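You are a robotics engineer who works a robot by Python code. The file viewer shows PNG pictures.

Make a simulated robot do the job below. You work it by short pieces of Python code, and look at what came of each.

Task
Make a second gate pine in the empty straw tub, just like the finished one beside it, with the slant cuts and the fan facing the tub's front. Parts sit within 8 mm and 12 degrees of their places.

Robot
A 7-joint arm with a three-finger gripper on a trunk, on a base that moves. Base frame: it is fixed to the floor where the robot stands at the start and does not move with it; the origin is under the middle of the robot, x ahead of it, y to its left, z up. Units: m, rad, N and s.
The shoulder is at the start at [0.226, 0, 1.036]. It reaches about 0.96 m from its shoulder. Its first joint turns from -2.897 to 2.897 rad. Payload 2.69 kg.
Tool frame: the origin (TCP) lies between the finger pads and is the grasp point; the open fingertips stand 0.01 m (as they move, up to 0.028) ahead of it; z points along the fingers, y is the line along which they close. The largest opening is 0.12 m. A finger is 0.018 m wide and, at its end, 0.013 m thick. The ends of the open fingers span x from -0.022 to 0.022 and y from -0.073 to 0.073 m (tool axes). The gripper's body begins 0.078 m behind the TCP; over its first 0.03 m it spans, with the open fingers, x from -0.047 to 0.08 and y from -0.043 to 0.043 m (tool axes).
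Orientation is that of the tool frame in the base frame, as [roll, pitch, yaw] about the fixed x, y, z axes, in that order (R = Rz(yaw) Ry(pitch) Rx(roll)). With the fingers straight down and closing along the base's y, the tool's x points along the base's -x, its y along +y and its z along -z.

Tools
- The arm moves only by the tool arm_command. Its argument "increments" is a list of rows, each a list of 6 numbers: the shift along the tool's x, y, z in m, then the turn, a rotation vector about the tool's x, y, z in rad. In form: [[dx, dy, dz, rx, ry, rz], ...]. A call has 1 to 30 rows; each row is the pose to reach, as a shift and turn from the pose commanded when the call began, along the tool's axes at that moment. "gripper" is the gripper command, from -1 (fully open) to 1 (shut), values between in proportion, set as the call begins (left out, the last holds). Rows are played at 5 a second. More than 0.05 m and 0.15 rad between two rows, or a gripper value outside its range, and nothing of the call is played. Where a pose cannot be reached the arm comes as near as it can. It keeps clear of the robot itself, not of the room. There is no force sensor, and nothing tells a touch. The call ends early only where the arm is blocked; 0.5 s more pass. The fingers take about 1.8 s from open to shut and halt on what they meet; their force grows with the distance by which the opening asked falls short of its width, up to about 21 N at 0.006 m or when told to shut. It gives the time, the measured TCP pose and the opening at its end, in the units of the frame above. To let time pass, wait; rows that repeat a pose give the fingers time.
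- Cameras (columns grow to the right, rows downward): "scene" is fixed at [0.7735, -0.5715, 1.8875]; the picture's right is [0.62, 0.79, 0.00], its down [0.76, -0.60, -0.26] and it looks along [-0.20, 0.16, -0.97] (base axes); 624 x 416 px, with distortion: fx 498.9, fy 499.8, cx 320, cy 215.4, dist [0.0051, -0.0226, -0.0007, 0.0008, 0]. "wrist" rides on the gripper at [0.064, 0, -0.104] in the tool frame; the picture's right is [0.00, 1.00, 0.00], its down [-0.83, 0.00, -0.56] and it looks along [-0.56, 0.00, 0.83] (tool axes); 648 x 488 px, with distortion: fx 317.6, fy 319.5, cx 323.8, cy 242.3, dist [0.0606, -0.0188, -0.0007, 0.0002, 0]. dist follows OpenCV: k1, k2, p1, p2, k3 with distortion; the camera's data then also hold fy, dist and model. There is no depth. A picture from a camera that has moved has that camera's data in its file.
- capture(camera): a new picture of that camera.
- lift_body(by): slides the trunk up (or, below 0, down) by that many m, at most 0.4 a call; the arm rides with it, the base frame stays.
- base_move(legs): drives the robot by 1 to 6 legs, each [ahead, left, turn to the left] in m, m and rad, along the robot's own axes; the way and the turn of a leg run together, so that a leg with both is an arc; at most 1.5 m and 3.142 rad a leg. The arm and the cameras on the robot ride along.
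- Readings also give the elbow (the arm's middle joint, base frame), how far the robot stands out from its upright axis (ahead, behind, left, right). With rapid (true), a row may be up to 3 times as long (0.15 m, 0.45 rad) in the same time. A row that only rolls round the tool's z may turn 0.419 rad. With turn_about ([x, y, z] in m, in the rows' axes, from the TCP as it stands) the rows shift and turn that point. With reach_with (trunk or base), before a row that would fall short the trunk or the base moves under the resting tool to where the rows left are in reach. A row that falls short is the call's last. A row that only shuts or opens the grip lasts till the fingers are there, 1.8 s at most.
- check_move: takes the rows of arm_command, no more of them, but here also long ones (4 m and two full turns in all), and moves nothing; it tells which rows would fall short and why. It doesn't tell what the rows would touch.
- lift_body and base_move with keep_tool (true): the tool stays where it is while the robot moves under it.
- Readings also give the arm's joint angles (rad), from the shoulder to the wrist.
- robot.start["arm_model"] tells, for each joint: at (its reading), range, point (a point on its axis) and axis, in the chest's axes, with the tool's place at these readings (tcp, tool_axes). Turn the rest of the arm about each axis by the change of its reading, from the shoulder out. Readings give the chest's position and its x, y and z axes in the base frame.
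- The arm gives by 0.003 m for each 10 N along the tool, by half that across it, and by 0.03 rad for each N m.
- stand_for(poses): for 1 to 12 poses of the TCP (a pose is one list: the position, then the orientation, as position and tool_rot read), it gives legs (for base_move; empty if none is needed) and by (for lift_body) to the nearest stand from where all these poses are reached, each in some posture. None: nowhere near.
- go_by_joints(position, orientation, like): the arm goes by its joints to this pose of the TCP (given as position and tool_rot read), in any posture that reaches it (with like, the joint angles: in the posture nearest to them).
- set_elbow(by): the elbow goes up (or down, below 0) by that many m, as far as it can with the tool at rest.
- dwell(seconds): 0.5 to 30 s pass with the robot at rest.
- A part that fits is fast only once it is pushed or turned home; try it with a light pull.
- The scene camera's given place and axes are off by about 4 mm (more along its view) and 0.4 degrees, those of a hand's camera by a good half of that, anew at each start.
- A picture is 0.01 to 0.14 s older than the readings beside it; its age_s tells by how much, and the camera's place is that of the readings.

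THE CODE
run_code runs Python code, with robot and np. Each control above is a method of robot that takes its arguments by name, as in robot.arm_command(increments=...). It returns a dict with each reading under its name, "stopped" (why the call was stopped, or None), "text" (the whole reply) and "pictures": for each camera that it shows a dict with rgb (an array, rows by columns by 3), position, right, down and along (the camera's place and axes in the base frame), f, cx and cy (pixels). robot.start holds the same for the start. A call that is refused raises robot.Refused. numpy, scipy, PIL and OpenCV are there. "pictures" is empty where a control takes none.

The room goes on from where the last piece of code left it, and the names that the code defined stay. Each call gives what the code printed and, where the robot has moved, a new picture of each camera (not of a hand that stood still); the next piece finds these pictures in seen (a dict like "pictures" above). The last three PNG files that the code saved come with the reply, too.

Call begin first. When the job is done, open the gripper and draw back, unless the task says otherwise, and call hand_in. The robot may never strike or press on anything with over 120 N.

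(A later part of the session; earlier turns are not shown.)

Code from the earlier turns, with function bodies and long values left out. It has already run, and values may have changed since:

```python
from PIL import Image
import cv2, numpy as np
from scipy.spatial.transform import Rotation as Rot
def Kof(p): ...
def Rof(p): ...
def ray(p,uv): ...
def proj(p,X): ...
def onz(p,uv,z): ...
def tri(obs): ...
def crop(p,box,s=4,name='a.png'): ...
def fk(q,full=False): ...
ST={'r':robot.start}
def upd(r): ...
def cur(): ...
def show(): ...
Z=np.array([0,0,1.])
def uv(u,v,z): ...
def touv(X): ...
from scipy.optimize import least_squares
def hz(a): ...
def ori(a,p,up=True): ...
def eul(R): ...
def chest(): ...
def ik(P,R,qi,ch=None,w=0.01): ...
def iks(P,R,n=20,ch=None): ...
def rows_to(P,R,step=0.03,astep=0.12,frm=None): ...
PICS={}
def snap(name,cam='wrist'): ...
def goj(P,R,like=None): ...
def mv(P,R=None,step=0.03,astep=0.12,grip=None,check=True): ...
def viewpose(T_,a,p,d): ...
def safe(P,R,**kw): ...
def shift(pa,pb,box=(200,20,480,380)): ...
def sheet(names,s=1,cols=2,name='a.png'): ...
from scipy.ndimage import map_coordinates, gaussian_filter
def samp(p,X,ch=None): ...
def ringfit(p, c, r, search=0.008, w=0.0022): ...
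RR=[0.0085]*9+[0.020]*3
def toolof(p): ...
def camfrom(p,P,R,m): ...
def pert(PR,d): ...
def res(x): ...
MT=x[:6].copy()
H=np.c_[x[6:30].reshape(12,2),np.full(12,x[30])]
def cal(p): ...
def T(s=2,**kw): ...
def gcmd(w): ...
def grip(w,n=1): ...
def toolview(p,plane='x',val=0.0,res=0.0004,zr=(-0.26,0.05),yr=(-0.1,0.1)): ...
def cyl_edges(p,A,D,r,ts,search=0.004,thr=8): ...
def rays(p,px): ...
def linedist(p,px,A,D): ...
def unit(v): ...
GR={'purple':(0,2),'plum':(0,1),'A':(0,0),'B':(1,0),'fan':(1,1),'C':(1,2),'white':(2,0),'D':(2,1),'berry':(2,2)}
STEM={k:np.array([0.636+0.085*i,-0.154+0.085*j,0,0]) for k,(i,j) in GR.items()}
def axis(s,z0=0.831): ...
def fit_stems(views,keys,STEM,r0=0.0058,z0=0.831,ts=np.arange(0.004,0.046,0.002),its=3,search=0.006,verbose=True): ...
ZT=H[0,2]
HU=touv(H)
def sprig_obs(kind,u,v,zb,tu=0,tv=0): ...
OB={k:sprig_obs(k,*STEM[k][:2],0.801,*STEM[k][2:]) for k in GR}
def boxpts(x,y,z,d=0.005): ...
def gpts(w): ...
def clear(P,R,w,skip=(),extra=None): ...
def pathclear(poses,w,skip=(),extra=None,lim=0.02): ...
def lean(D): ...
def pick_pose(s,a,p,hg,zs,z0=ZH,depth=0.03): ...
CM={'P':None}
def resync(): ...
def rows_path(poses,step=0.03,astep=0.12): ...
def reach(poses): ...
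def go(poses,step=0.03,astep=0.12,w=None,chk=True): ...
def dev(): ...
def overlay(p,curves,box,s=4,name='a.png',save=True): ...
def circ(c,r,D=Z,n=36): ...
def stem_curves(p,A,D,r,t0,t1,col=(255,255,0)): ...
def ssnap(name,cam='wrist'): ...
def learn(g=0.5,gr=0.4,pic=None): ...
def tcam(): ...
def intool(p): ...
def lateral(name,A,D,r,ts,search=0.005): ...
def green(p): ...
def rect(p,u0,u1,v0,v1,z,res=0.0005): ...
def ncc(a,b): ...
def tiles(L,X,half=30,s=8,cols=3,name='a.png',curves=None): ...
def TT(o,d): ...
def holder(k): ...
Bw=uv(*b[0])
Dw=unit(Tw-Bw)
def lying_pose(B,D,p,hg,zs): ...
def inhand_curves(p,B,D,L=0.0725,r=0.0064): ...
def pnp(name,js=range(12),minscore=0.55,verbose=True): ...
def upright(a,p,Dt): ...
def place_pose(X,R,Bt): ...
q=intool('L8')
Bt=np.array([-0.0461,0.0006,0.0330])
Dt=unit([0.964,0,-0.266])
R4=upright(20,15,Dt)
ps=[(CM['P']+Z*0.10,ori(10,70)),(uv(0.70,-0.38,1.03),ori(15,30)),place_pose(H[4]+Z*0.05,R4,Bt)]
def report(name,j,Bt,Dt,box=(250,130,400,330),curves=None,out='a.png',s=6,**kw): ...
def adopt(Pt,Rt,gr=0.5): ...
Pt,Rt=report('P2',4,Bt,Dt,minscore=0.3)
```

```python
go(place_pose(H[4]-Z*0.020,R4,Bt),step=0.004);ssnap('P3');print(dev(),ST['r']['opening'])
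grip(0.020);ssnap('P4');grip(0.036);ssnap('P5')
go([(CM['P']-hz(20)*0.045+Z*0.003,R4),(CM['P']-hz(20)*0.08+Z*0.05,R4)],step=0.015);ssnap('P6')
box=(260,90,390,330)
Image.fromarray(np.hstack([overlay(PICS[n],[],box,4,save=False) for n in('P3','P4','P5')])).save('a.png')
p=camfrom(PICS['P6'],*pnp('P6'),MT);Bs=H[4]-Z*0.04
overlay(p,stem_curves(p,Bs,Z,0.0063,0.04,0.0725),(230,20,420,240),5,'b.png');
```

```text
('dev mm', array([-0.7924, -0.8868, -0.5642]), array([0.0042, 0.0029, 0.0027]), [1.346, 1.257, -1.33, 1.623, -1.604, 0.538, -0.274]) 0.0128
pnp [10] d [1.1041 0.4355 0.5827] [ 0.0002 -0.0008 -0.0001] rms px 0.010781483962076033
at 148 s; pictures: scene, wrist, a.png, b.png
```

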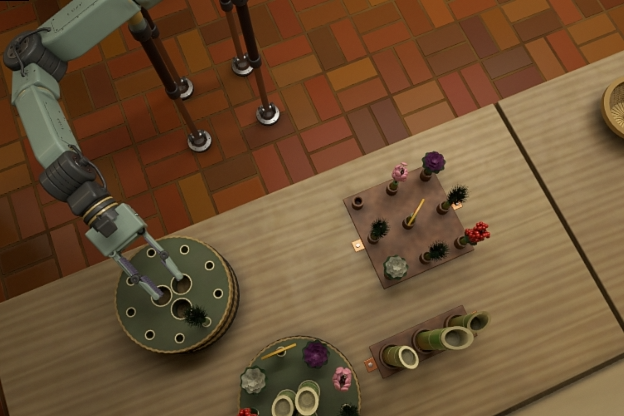

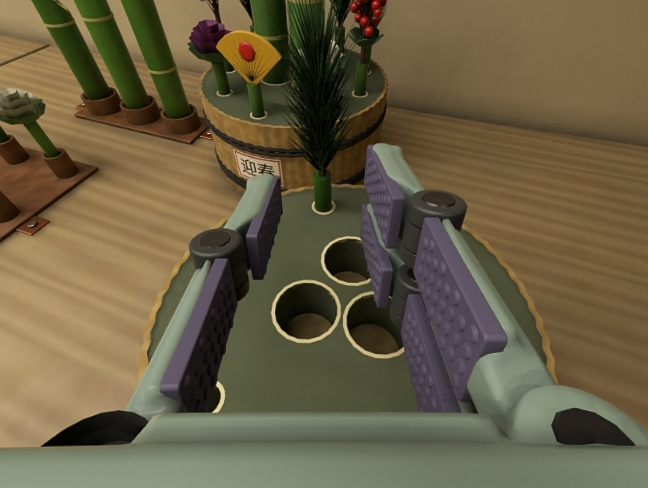

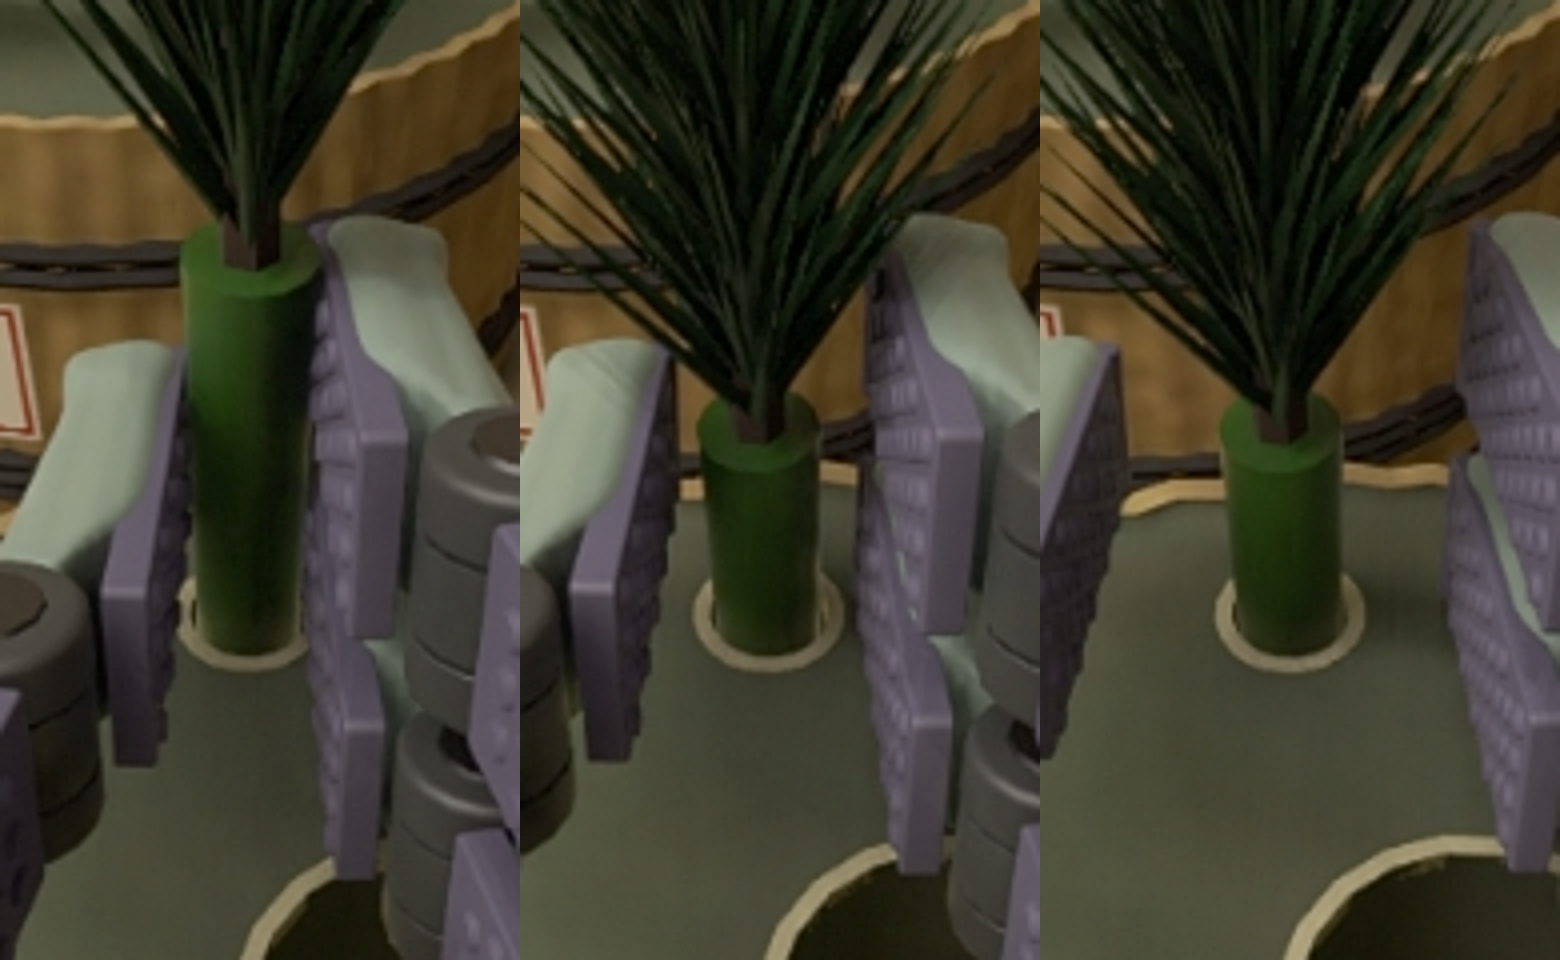

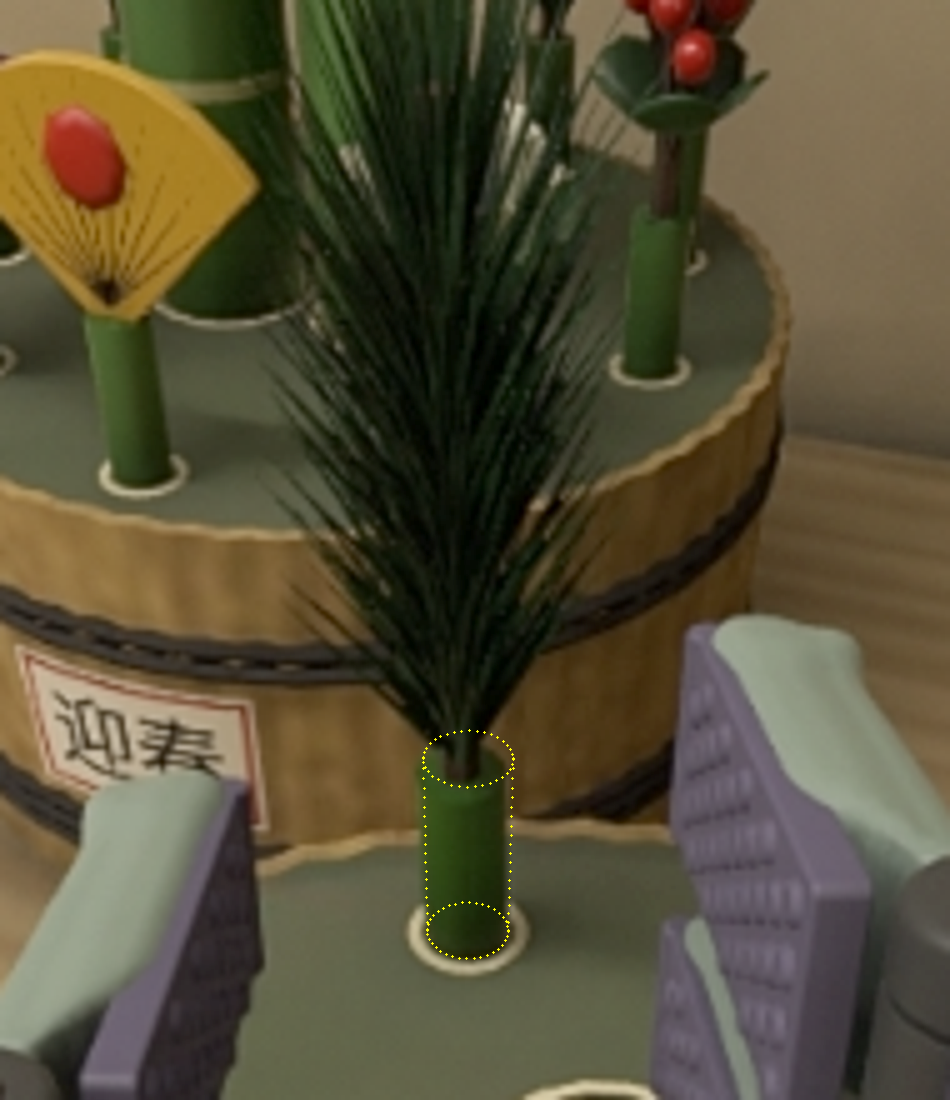

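```python
from scipy.ndimage import gaussian_filter1d
def cyl_edges(p,A,D,r,ts,search=0.004,thr=None):
    G=green(p);out=[];C=np.array(p['position']);ds=r/60
    for t in ts:
        X=A+D*t;n=np.cross(D,X-C);n/=np.linalg.norm(n)
        s=np.arange(-(r+search+0.002),r+search+0.002,ds);q=proj(p,X+s[:,None]*n)
        if q.min()<2 or q[:,0].max()>645 or q[:,1].max()>410: continue
        g=map_coordinates(G,[q[:,1],q[:,0]],order=1);pxs=np.linalg.norm(q[-1]-q[0])/(len(s)-1)
        d=gaussian_filter1d(g,0.8/pxs,order=1,mode='nearest')/pxs
        best=(0,)
        for w in range(110,131):
            sc_=np.minimum(d[:-w],-d[w:])+0.3*(d[:-w]-d[w:]);i=np.argmax(sc_)
            if sc_[i]>best[0]:best=(sc_[i],i,i+w,w)
        if best[0]<3 or min(d[best[1]],-d[best[2]])<1.5: continue
        _,i0,i1,w=best
        if w in(110,130) or g[i0:i1].mean()<max(g[max(0,i0-int(2.5/pxs))],g[min(len(g)-1,i1+int(2.5/pxs))])+6: continue
        out+=[(-1,t,q[i0]),(1,t,q[i1])]
    return out
for n in ('L4','L5'):
    Pt,Rt=toolof(PICS[n]);print(lateral(n,Rt.T@(Bw+Dw*0.047-Pt),Rt.T@Dw,0.0062,np.arange(-0.035,0.02,0.002)))
S3,dv=fit_stems(['r1','r3','r4','r5','r6','A0b','A1','A2','A4','A7','A9','A10','A14','L3'],['B','C','D','berry','plum','fan','white','purple'],{**STEM,'white':np.array([0.805,-0.154,0,0]),'purple':np.array([0.6355,0.0156,0,0])},r0=0.006,ts=np.arange(0.009,0.046,0.002));print(dv)
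```

```text
(np.float64(0.0007350713216179816), np.float64(0.0033991492701832375), np.float64(0.005728438793700136), 7, np.float64(4.3885155418801436e-05))
None
r 0.00568078081276707 rms 0.0003606959077007608
B [ 0.7198 -0.1547  0.061  -0.037 ] [0.0005 0.0003 0.0046 0.0031] [('r1', 8), ('r3', 24), ('r4', 24), ('r5', 34), ('r6', 24), ('A0b', 36), ('A1', 36), ('A2', 34), ('A4', 30), ('A7', 34), ('A10', 12), ('A14', 18), ('L3', 36)]
C [ 0.721   0.0165  0.06   -0.053 ] [0.0006 0.0007 0.0097 0.0079] [('r3', 26), ('r4', 10), ('r5', 34), ('r6', 32), ('A2', 16), ('A4', 20)]
D [ 0.8039 -0.0697  0.0697 -0.0416] [0.0007 0.0005 0.0152 0.0101] [('r3', 14), ('r5', 8), ('r6', 10), ('A2', 10), ('A4', 20), ('A7', 14)]
berry [ 0.8032  0.0144  0.1025 -0.0152] [0.0008 0.0008 0.0111 0.0115] [('r3', 22), ('r6', 8), ('A7', 22)]
plum [ 0.6355 -0.0689  0.0602 -0.0613] [0.0003 0.0005 0.0047 0.0077] [('r1', 36), ('r4', 26), ('r5', 28), ('A0b', 38), ('A1', 36), ('A2', 36), ('A4', 34), ('A7', 8)]
fan [ 0.7193 -0.0688 -0.0099 -0.0105] [0.0005 0.0005 0.0081 0.0102] [('r1', 30), ('r6', 10), ('A7', 34)]
white [ 0.8034 -0.1537 -0.0125 -0.0115] [0.0007 0.0004 0.0076 0.0049] [('r4', 10), ('r5', 14), ('r6', 10), ('A0b', 8), ('A1', 16), ('A2', 24), ('A4', 30), ('A7', 16), ('A10', 38), ('A14', 38), ('L3', 14)]
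purple [0.6346 0.0178 0.0399 0.1311] [0.0005 0.0015 0.0173 0.0669] [('r5', 10), ('A0b', 8), ('A1', 20), ('A2', 18)]
{'r1': array([ 0.    , -0.0001, -0.0001, -0.    ,  0.0009,  0.0031]), 'r3': array([-0.0013, -0.0008, -0.    , -0.0036,  0.0012, -0.0011]), 'r4': array([-0.0005,  0.0008,  0.0003,  0.0038, -0.    , -0.0096]), 'r5': array([-0.0016, -0.0007, -0.0001, -0.0029,  0.0042,  0.0056]), 'r6': array([-0.0001,  0.0001,  0.0001, -0.0017,  0.0011, -0.0048]), 'A0b': array([ 0.0003, -0.0001, -0.0001,  0.0004, -0.0003,  0.0042]), 'A1': array([-0.0001, -0.0001,  0.0001,  0.0004, -0.0007,  0.0006]), 'A2': array([ 0.0008,  0.0008,  0.0007,  0.0011, -0.001 , -0.0015]), 'A4': array([ 0.0001,  0.0002,  0.0001,  0.003 ,  0.0024, -0.0033]), 'A7': array([ 0.0002,  0.0013, -0.0006, -0.0005,  0.    , -0.0031]), 'A9': array([ 0.,  0., -0.,  0., -0., -0.]), 'A10': array([-0.    , -0.0003,  0.0001,  0.0009,  0.0001, -0.0033]), 'A14': array([ 0.0015, -0.0004, -0.0002, -0.0023, -0.0016, -0.0009]), 'L3': array([ 0.001 , -0.0003, -0.0002, -0.002 , -0.0012,  0.0011])}
at 148 s; pictures: none, as the robot has not moved
```

```python
for k in ['B','C','D','plum','fan','white']: STEM[k]=S3[k].copy()
STEM['B']=np.array([0.7200,-0.1545,0.066,-0.041]);STEM['berry']=np.array([0.8037,0.0146,0.075,-0.04]);STEM['purple']=np.array([0.6352,0.0158,0,0])
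for k in GR:
    if k in OB: OB[k]=sprig_obs(k,*STEM[k][:2],0.8068,*STEM[k][2:])
def sprig_obs(kind,u,v,zb,tu=0,tv=0):
    def c(r,h0,h1): h=(h0+h1)/2-0.024;return (u+tu*h,v+tv*h,r,zb+h0,zb+h1)
    o=[c(0.0063,0,0.0725)]
    if kind in('purple','white'):o+=[c(0.02,0.0725,0.08),c(0.028,0.08,0.098),c(0.02,0.098,0.112)]
    elif kind=='fan':o+=[c(0.018,0.0725,0.082),c(0.034,0.082,0.115)]
    else:o+=[c(0.012,0.08,0.095),c(0.022,0.095,0.135),c(0.022,0.135,0.177)]
    return o
for k in GR:
    if k in OB: OB[k]=sprig_obs(k,*STEM[k][:2],0.8068,*STEM[k][2:])
OB['holders']=[(0.6355+0.0848*i,-0.154+0.0848*j,0.013,0.79,0.8368) for i in range(3) for j in range(3)]
def placed(k,j): OB.pop(k,None);OB['t%d'%j]=sprig_obs(k,HU[j,0],HU[j,1],ZT-0.04)
placed('A',4)
def sp_pose(k,a,p=12,hg=0.0548,zs=0.020): return pick_pose(STEM[k],a,p,hg,zs,depth=0.0242)
def aim(k,name,box=(220,80,440,330),out='a.png'):
    Pt,Rt=toolof(PICS[name]);A_,D_=axis(STEM[k]);At=Rt.T@(A_+D_*0.03-Pt);Dt=Rt.T@D_;l=lateral(name,At,Dt,0.006,np.arange(-0.02,0.016,0.0015))
    print('stem in tool',At,Dt,'measured y',None if l is None else (round((At[1]+l[0]-0.0006)*1000,2),round(Dt[1]+l[1],3),l[3]))
    p=cal(name)
    if out: overlay(p,stem_curves(p,A_,D_,0.0063,0.006,0.0483)+[(circ(holder(k)-Z*0.0007,0.013),(0,255,255))],box,5,out)
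    return None if l is None else At[1]+l[0]-0.0006
def here(): return (CM['P'],CM['R'])
learn()
Pg,Rg=sp_pose('B',50);pre=Pg-hz(50)*0.035
ps=[(uv(0.62,-0.50,1.06),ori(30,20)),(pre+Z*0.16-hz(50)*0.03,ori(50,20)),(pre-hz(50)*0.015+Z*0.03,Rg),(pre,Rg)]
print(pathclear([here()]+ps+[(Pg,Rg)],0.03),reach(ps+[(Pg,Rg)]))
go(ps[:3],w=0.03);learn();go(ps[3],step=0.015);ssnap('B1');print(dev(),ST['r']['elbow']);learn(pic='B1');aim('B','B1')
```

```text
{'holders': 2.9, 'B': 4.2} (True, 'every row is in reach')
('dev mm', array([-0.2415, -1.15  , -1.6686]), array([ 0.0016,  0.0042, -0.0027]), [1.056, 1.145, -1.539, 1.831, -1.6, 0.382, -0.3]) [0.096, -0.6437, 0.8822]
stem in tool [ 0.008  -0.0012  0.0551] [ 0.9778 -0.0029 -0.2095] measured y (np.float64(-1.09), np.float64(0.001), 25)
at 154 s; pictures: scene, wrist, a.png
```

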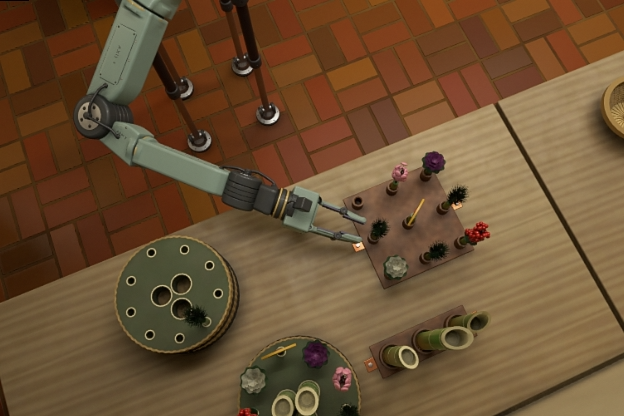

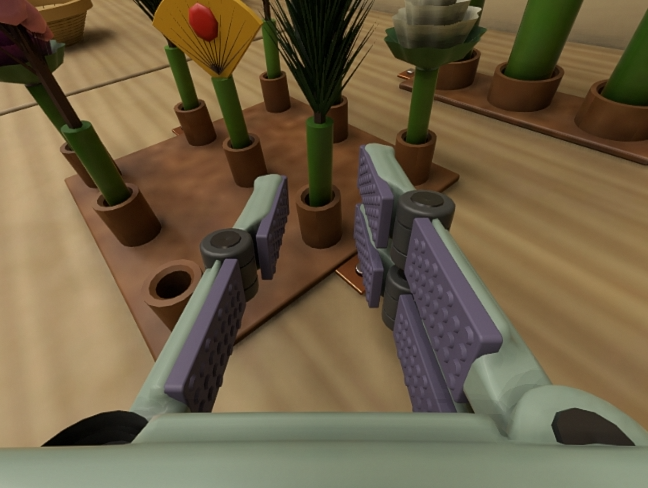

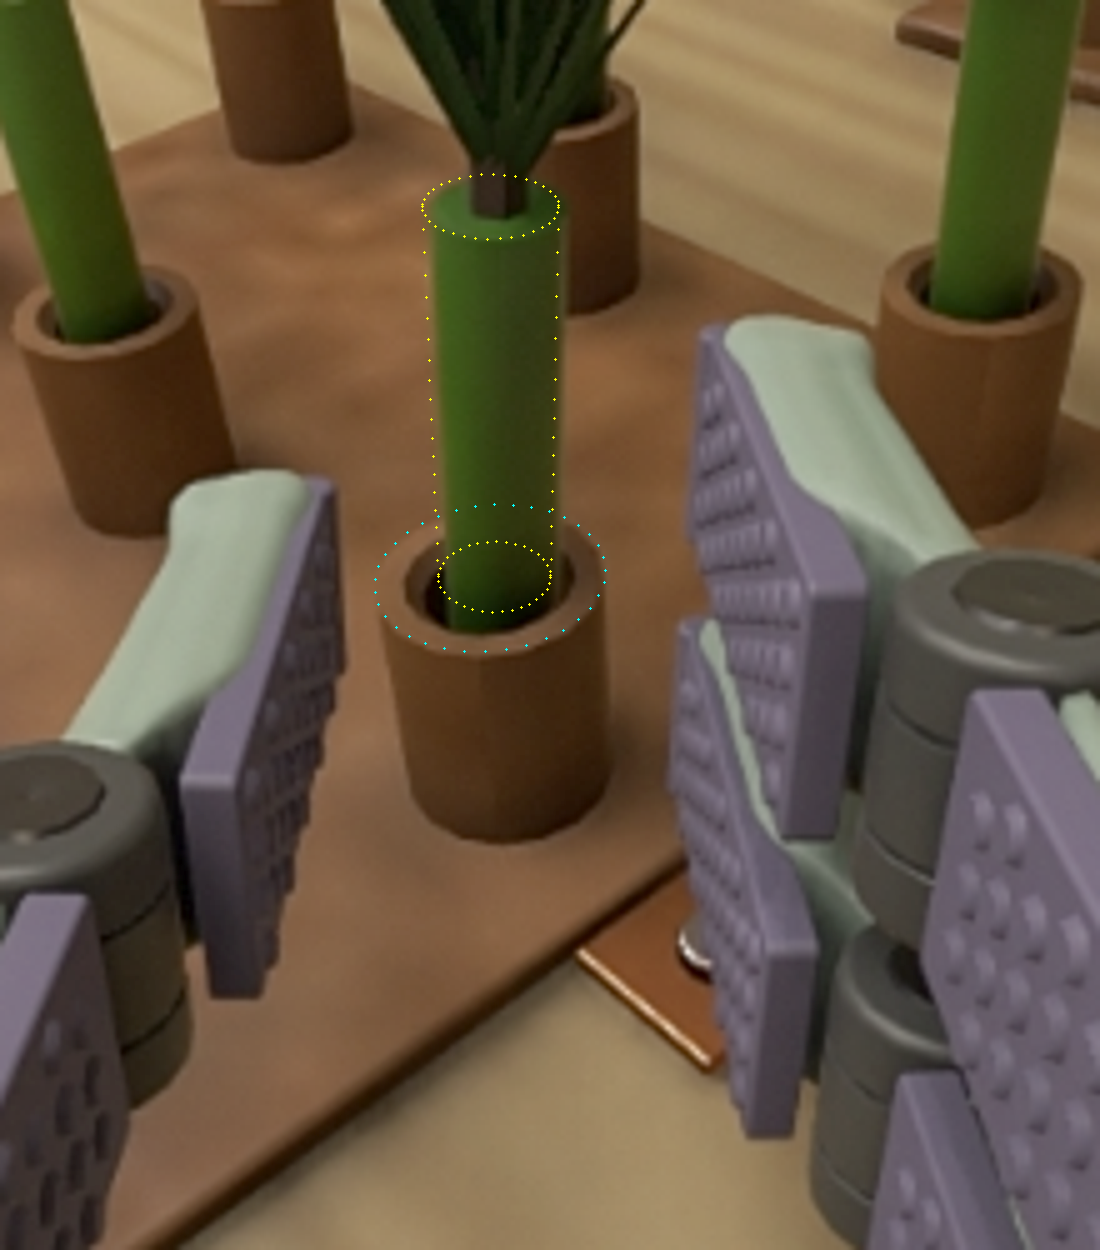

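```python
def move_in(Pg,Rg,y):
    d=Pg-CM['P'];d=d-Rg[:,1]*(d@Rg[:,1])+Rg[:,1]*y if y is not None else d
    # the approach is level, so allow for the tool's roll
    return go((CM['P']+d,Rg),step=0.01)
def trio(L,box=(270,110,380,320),s=4,name='a.png'): Image.fromarray(np.hstack([overlay(PICS[n],[],box,s,save=False) for n in L])).save(name)
move_in(Pg,Rg,-0.0011);ssnap('B2');print(dev());aim('B','B2',(220,100,440,350),'b.png')
grip(0.0);ssnap('B3');print(ST['r']['opening']);trio(['B2','B3'],s=5)
```

```text
('dev mm', array([0.179 , 1.1677, 1.2943]), array([0.0019, 0.0022, 0.0004]), [0.951, 1.164, -1.52, 1.758, -1.653, 0.358, -0.236])
stem in tool [-0.0018  0.0008  0.0203] [ 0.978  -0.003  -0.2085] measured y (np.float64(0.37), np.float64(-0.006), 20)
0.0131
at 157 s; pictures: scene, wrist, b.png, a.png
```

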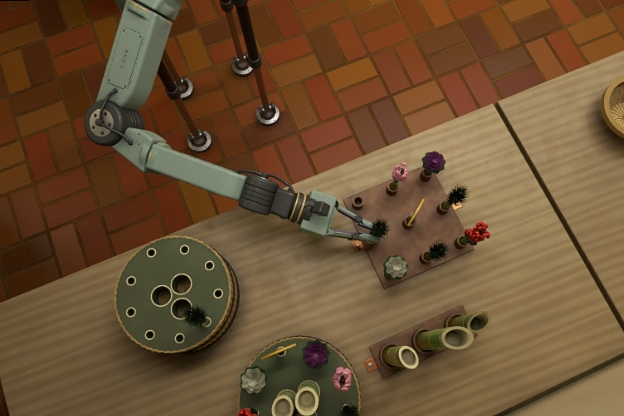

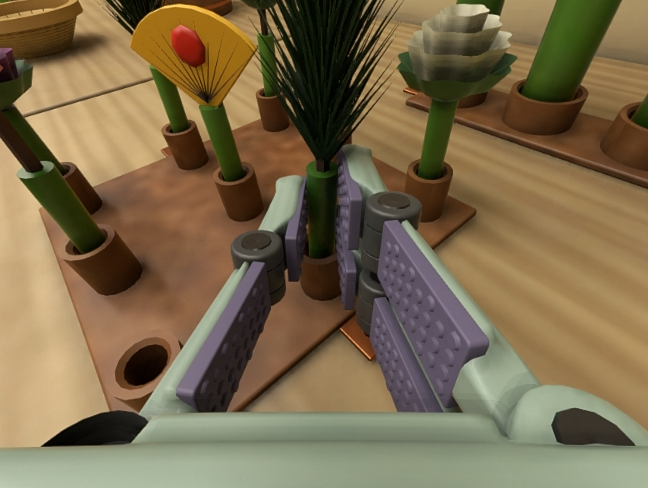

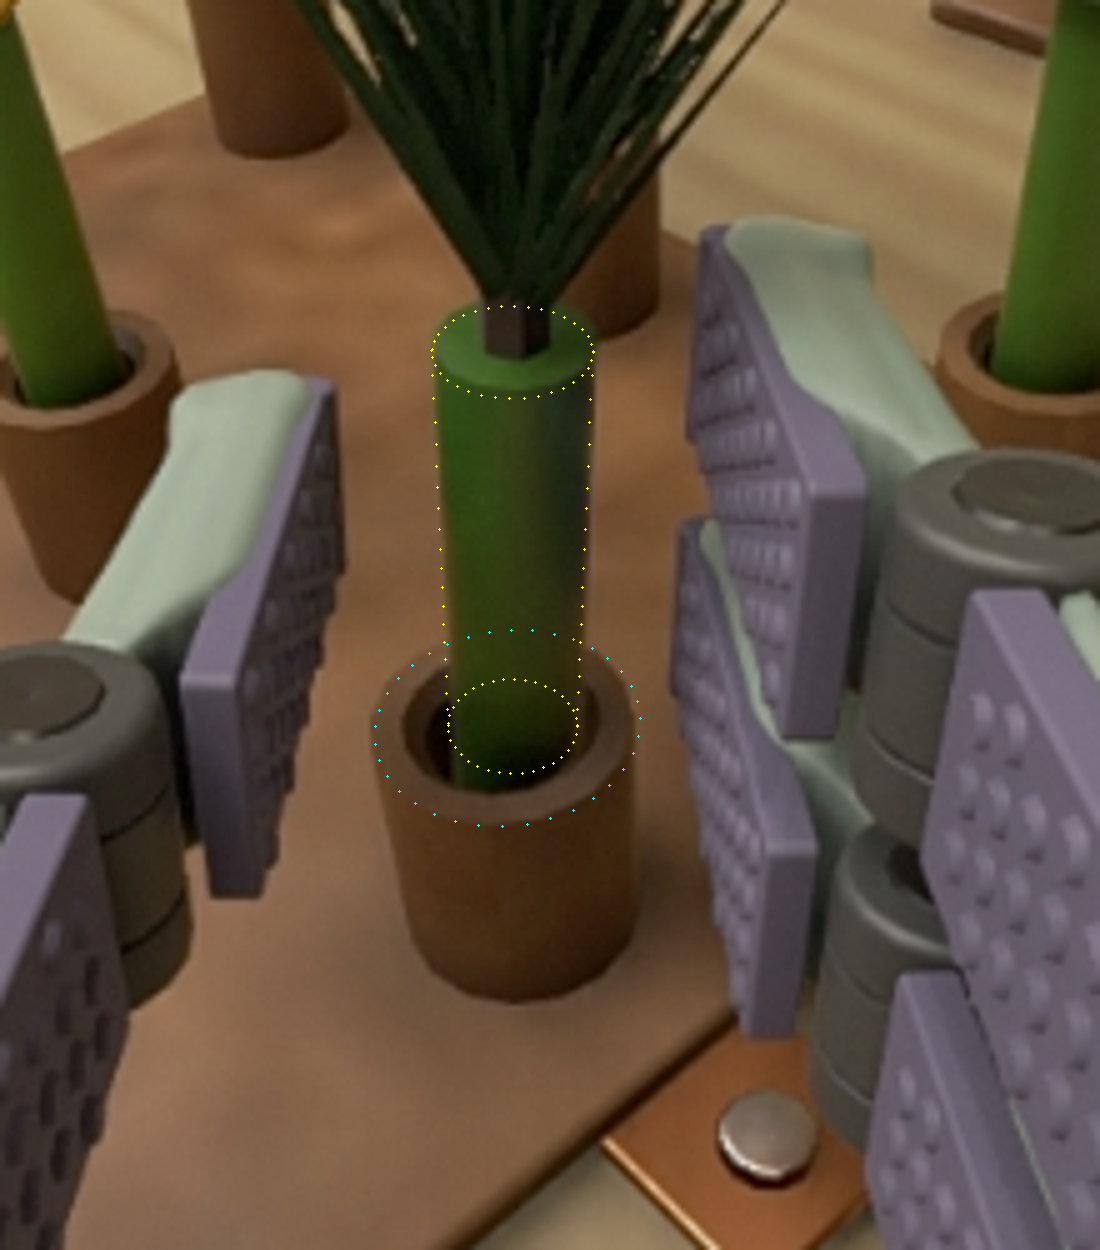

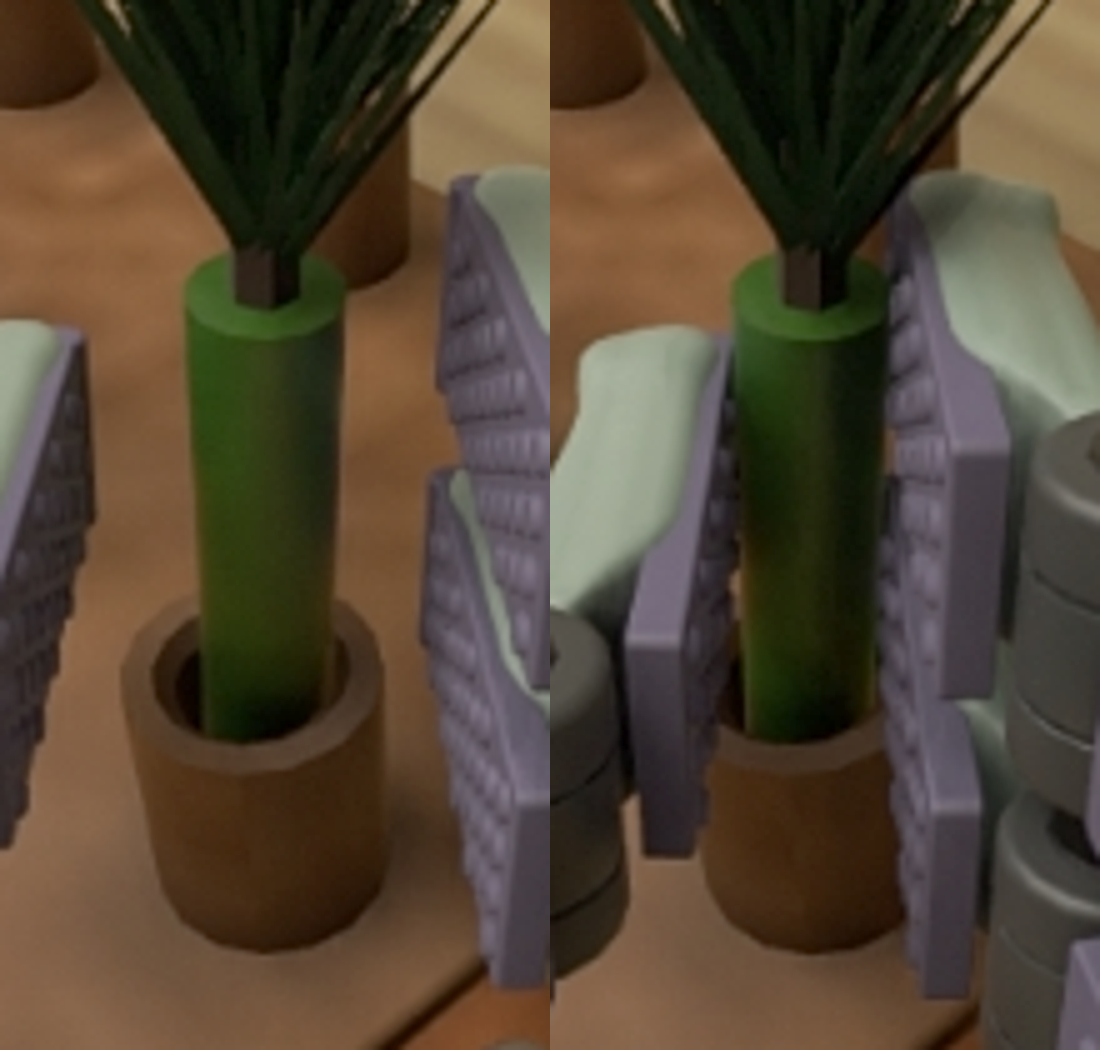

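```python
A_,D_=axis(STEM['B']);Pt,Rt=toolof(PICS['B3'])
go((CM['P']+D_*0.012,CM['R']),step=0.006);upd(robot.dwell(seconds=6));snap('B4');print(ST['r']['opening'])
go((CM['P']+D_*0.035,CM['R']),step=0.01);upd(robot.dwell(seconds=3));snap('B5');print(ST['r']['opening'])
Bt=Rt.T@(A_-D_*0.0242-Pt);Dt=Rt.T@D_;Bt[1]=0.0006;Dt[1]=0;print(Bt,Dt)
trio(['B3','B4','B5'],s=5);q=intool('B5');overlay(q,inhand_curves(q,Bt,Dt),(280,140,370,300),7,'b.png');
```

```text
0.0131
0.0131
[-0.0539  0.0006  0.0315] [ 0.978   0.     -0.2084]
at 168 s; pictures: scene, wrist, a.png, b.png
```

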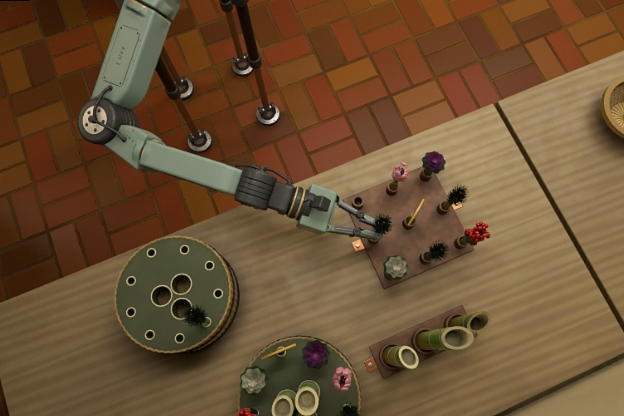

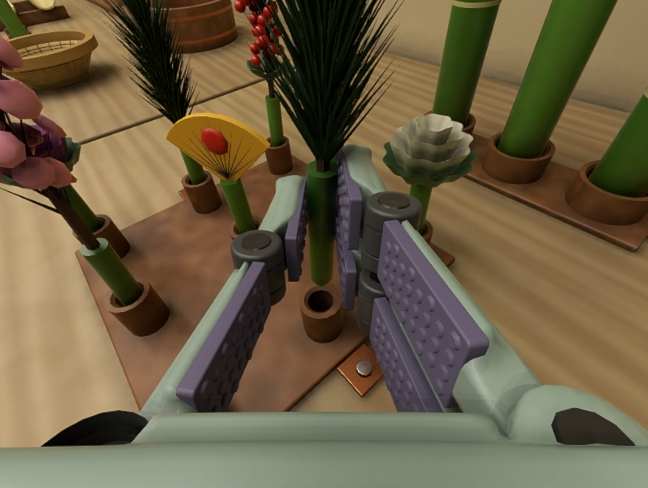

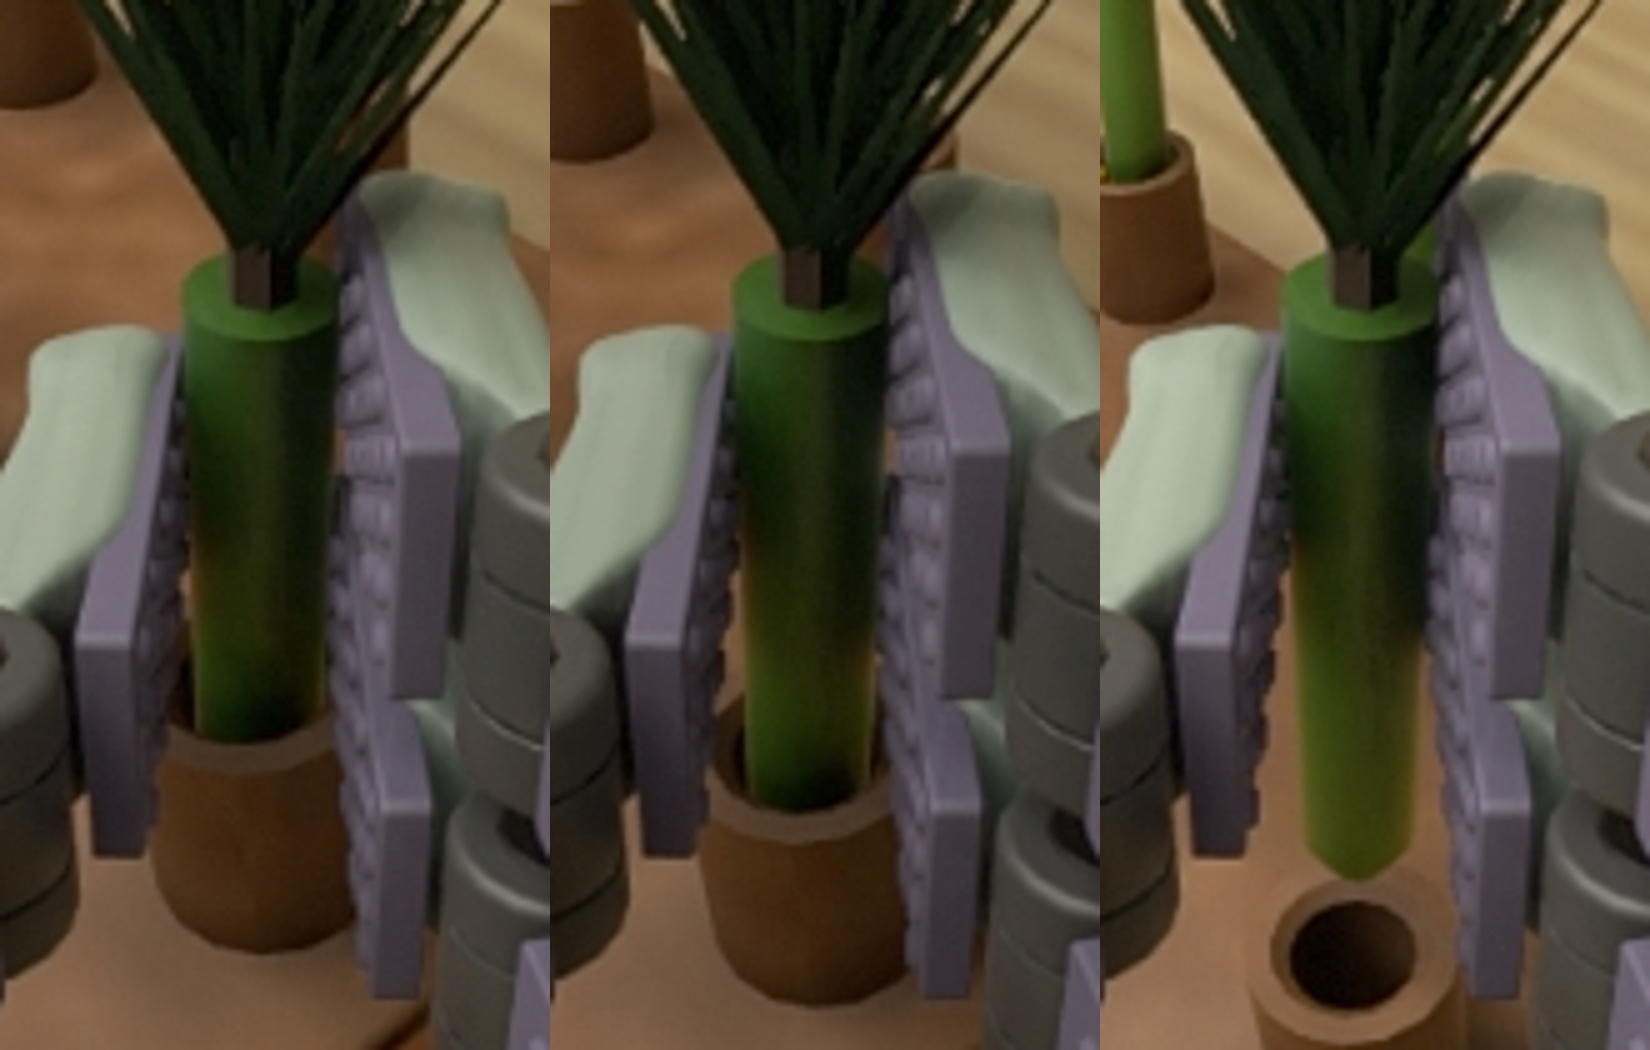

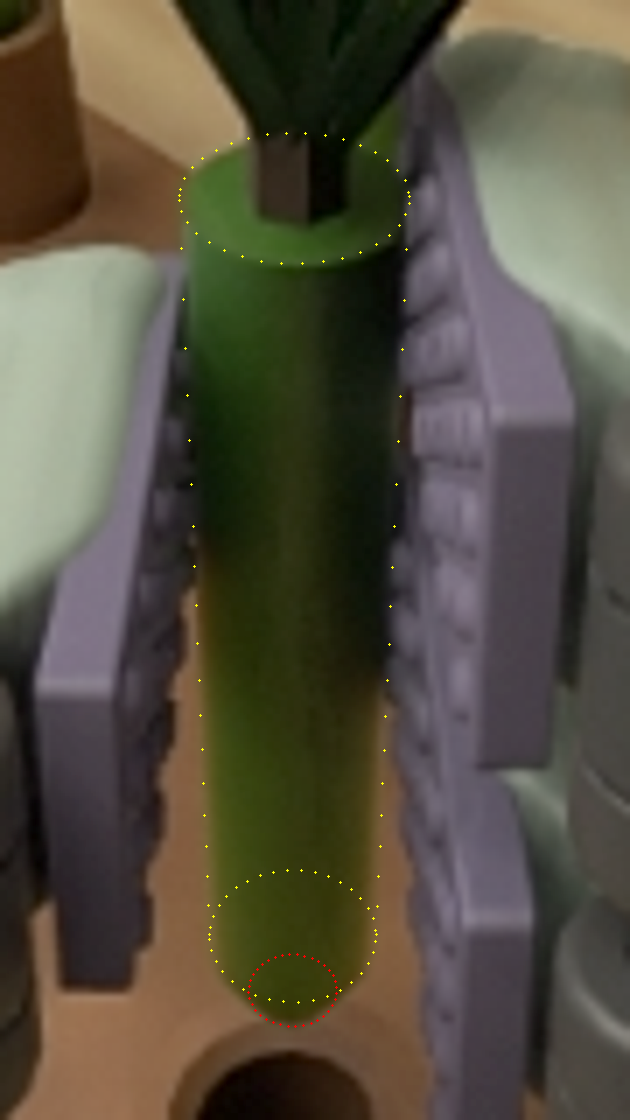

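```python
def held(Bt,Dt,kind='pine'):
    o=[]
    for u,v,r,z0,z1 in sprig_obs(kind,0,0,0):
        for h in np.linspace(z0,z1,max(2,int((z1-z0)/0.01)+1)): o.append(circ(Bt+Dt*h,r,Dt,12))
    return np.vstack(o)
OB.pop('B');j=5;at=18
Rj=upright(at,12,Dt);hv=place_pose(H[j]+Z*0.015,Rj,Bt)
ps=[(CM['P']+Z*0.06-hz(50)*0.03,ori(48,12)),(uv(0.64,-0.32,1.02),ori(35,12)),(uv(0.66,-0.56,1.02),Rj),(hv[0]+Z*0.02-hz(at)*0.05,Rj),(hv[0]+Z*0.02,Rj)]
print(pathclear([here()]+ps+[hv],0.013,extra=held(Bt,Dt),lim=0.03),pathclear([hv,place_pose(H[j]-Z*0.022,Rj,Bt)],0.03),reach(ps+[hv]))
go(ps,step=0.025,astep=0.09);learn();go(hv,step=0.012);ssnap('B6');print(dev(),ST['r']['opening'],ST['r']['elbow'])
Pt,Rt=report('B6',j,Bt,Dt,box=(250,140,400,340))
```

```text
{'t4': 13.5, 'tub': 15.0, 'holders': 16.1, 'white': 29.5} {'t4': 5.0, 'tub': 7.6} (True, 'every row is in reach')
('dev mm', array([-0.2261,  1.8143,  0.4673]), array([-0.0027, -0.0023, -0.0037]), [1.328, 1.274, -1.223, 1.503, -1.47, 0.569, -0.429]) 0.0131 [0.0048, -0.6821, 0.9366]
pnp [3, 5] d [-0.0046 -0.2881  0.1119] [-0.0007 -0.0001  0.001 ] rms px 0.010678666514932296
tip-hole mm [ 0.7121  1.3777 15.5406] tilt [-0.0014  0.0026]
at 175 s; pictures: scene, wrist, a.png
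```

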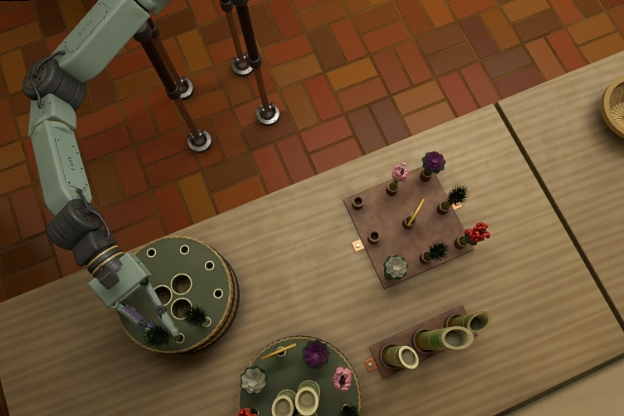

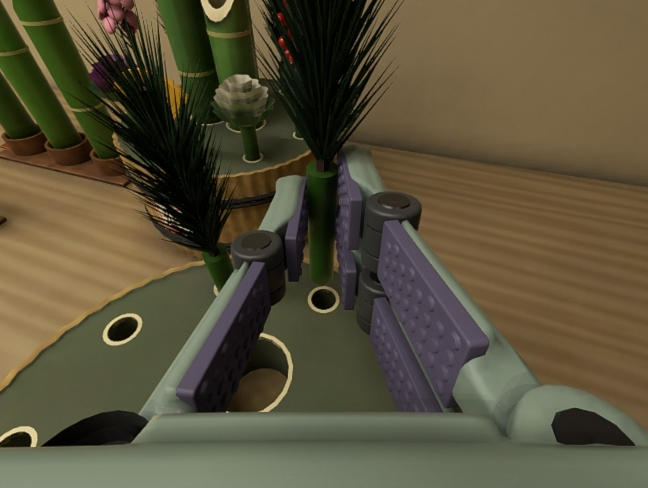

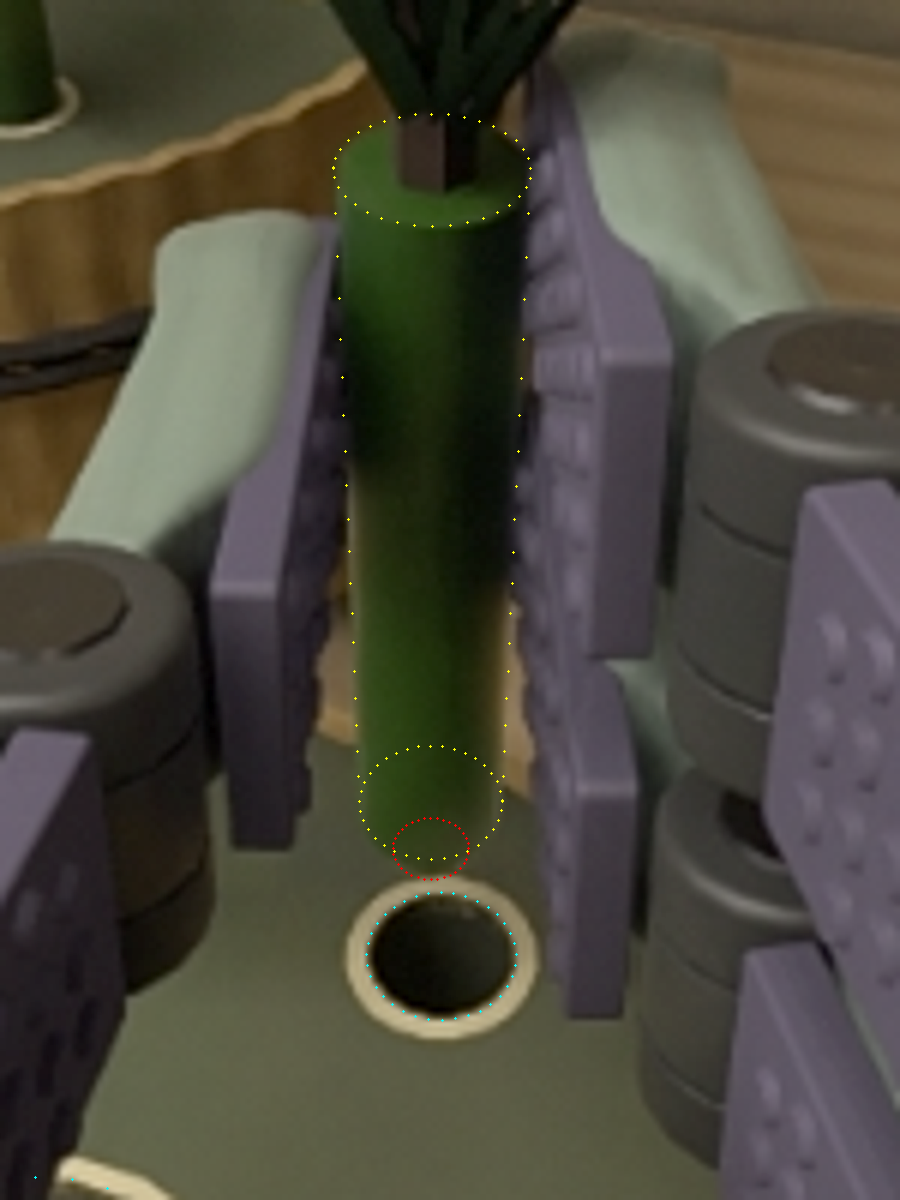

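```python
def insert(tag,j,Rj,Bt,depth=0.022,box=(270,130,380,330)):
    adopt(Pt,Rt,1.0)
    go([place_pose(H[j]+Z*0.008,Rj,Bt),place_pose(H[j]-Z*0.003,Rj,Bt)],step=0.004);ssnap(tag+'i1')
    go(place_pose(H[j]-Z*depth,Rj,Bt),step=0.004);ssnap(tag+'i2');print(dev(),ST['r']['opening'])
def release(tag,j,at,w=0.03,back=0.045,up=0.05,box=(270,130,380,330)):
    grip(w);ssnap(tag+'i3');R=CM['R']
    go([(CM['P']-hz(at)*back+Z*0.003,R),(CM['P']-hz(at)*(back+0.035)+Z*up,R)],step=0.015);ssnap(tag+'i4')
    trio([tag+'i1',tag+'i2',tag+'i3'],box)
    p=camfrom(PICS[tag+'i4'],*pnp(tag+'i4'),MT)
    overlay(p,stem_curves(p,H[j]-Z*0.04,Z,0.0063,0.04,0.0725),(230,20,420,260),4,'b.png')
insert('B',5,Rj,Bt);release('B',5,at);placed('B',5)
```

```text
('dev mm', array([-0.4036, -0.6144,  0.2673]), array([-0.0022, -0.0002, -0.0007]), [1.335, 1.206, -1.246, 1.496, -1.468, 0.548, -0.499]) 0.0131
pnp [1, 2, 3, 5, 11] d [0.4997 0.8263 0.6054] [-0.0002 -0.0012  0.0013] rms px 0.039135025447307646
at 182 s; pictures: scene, wrist, a.png, b.png
```

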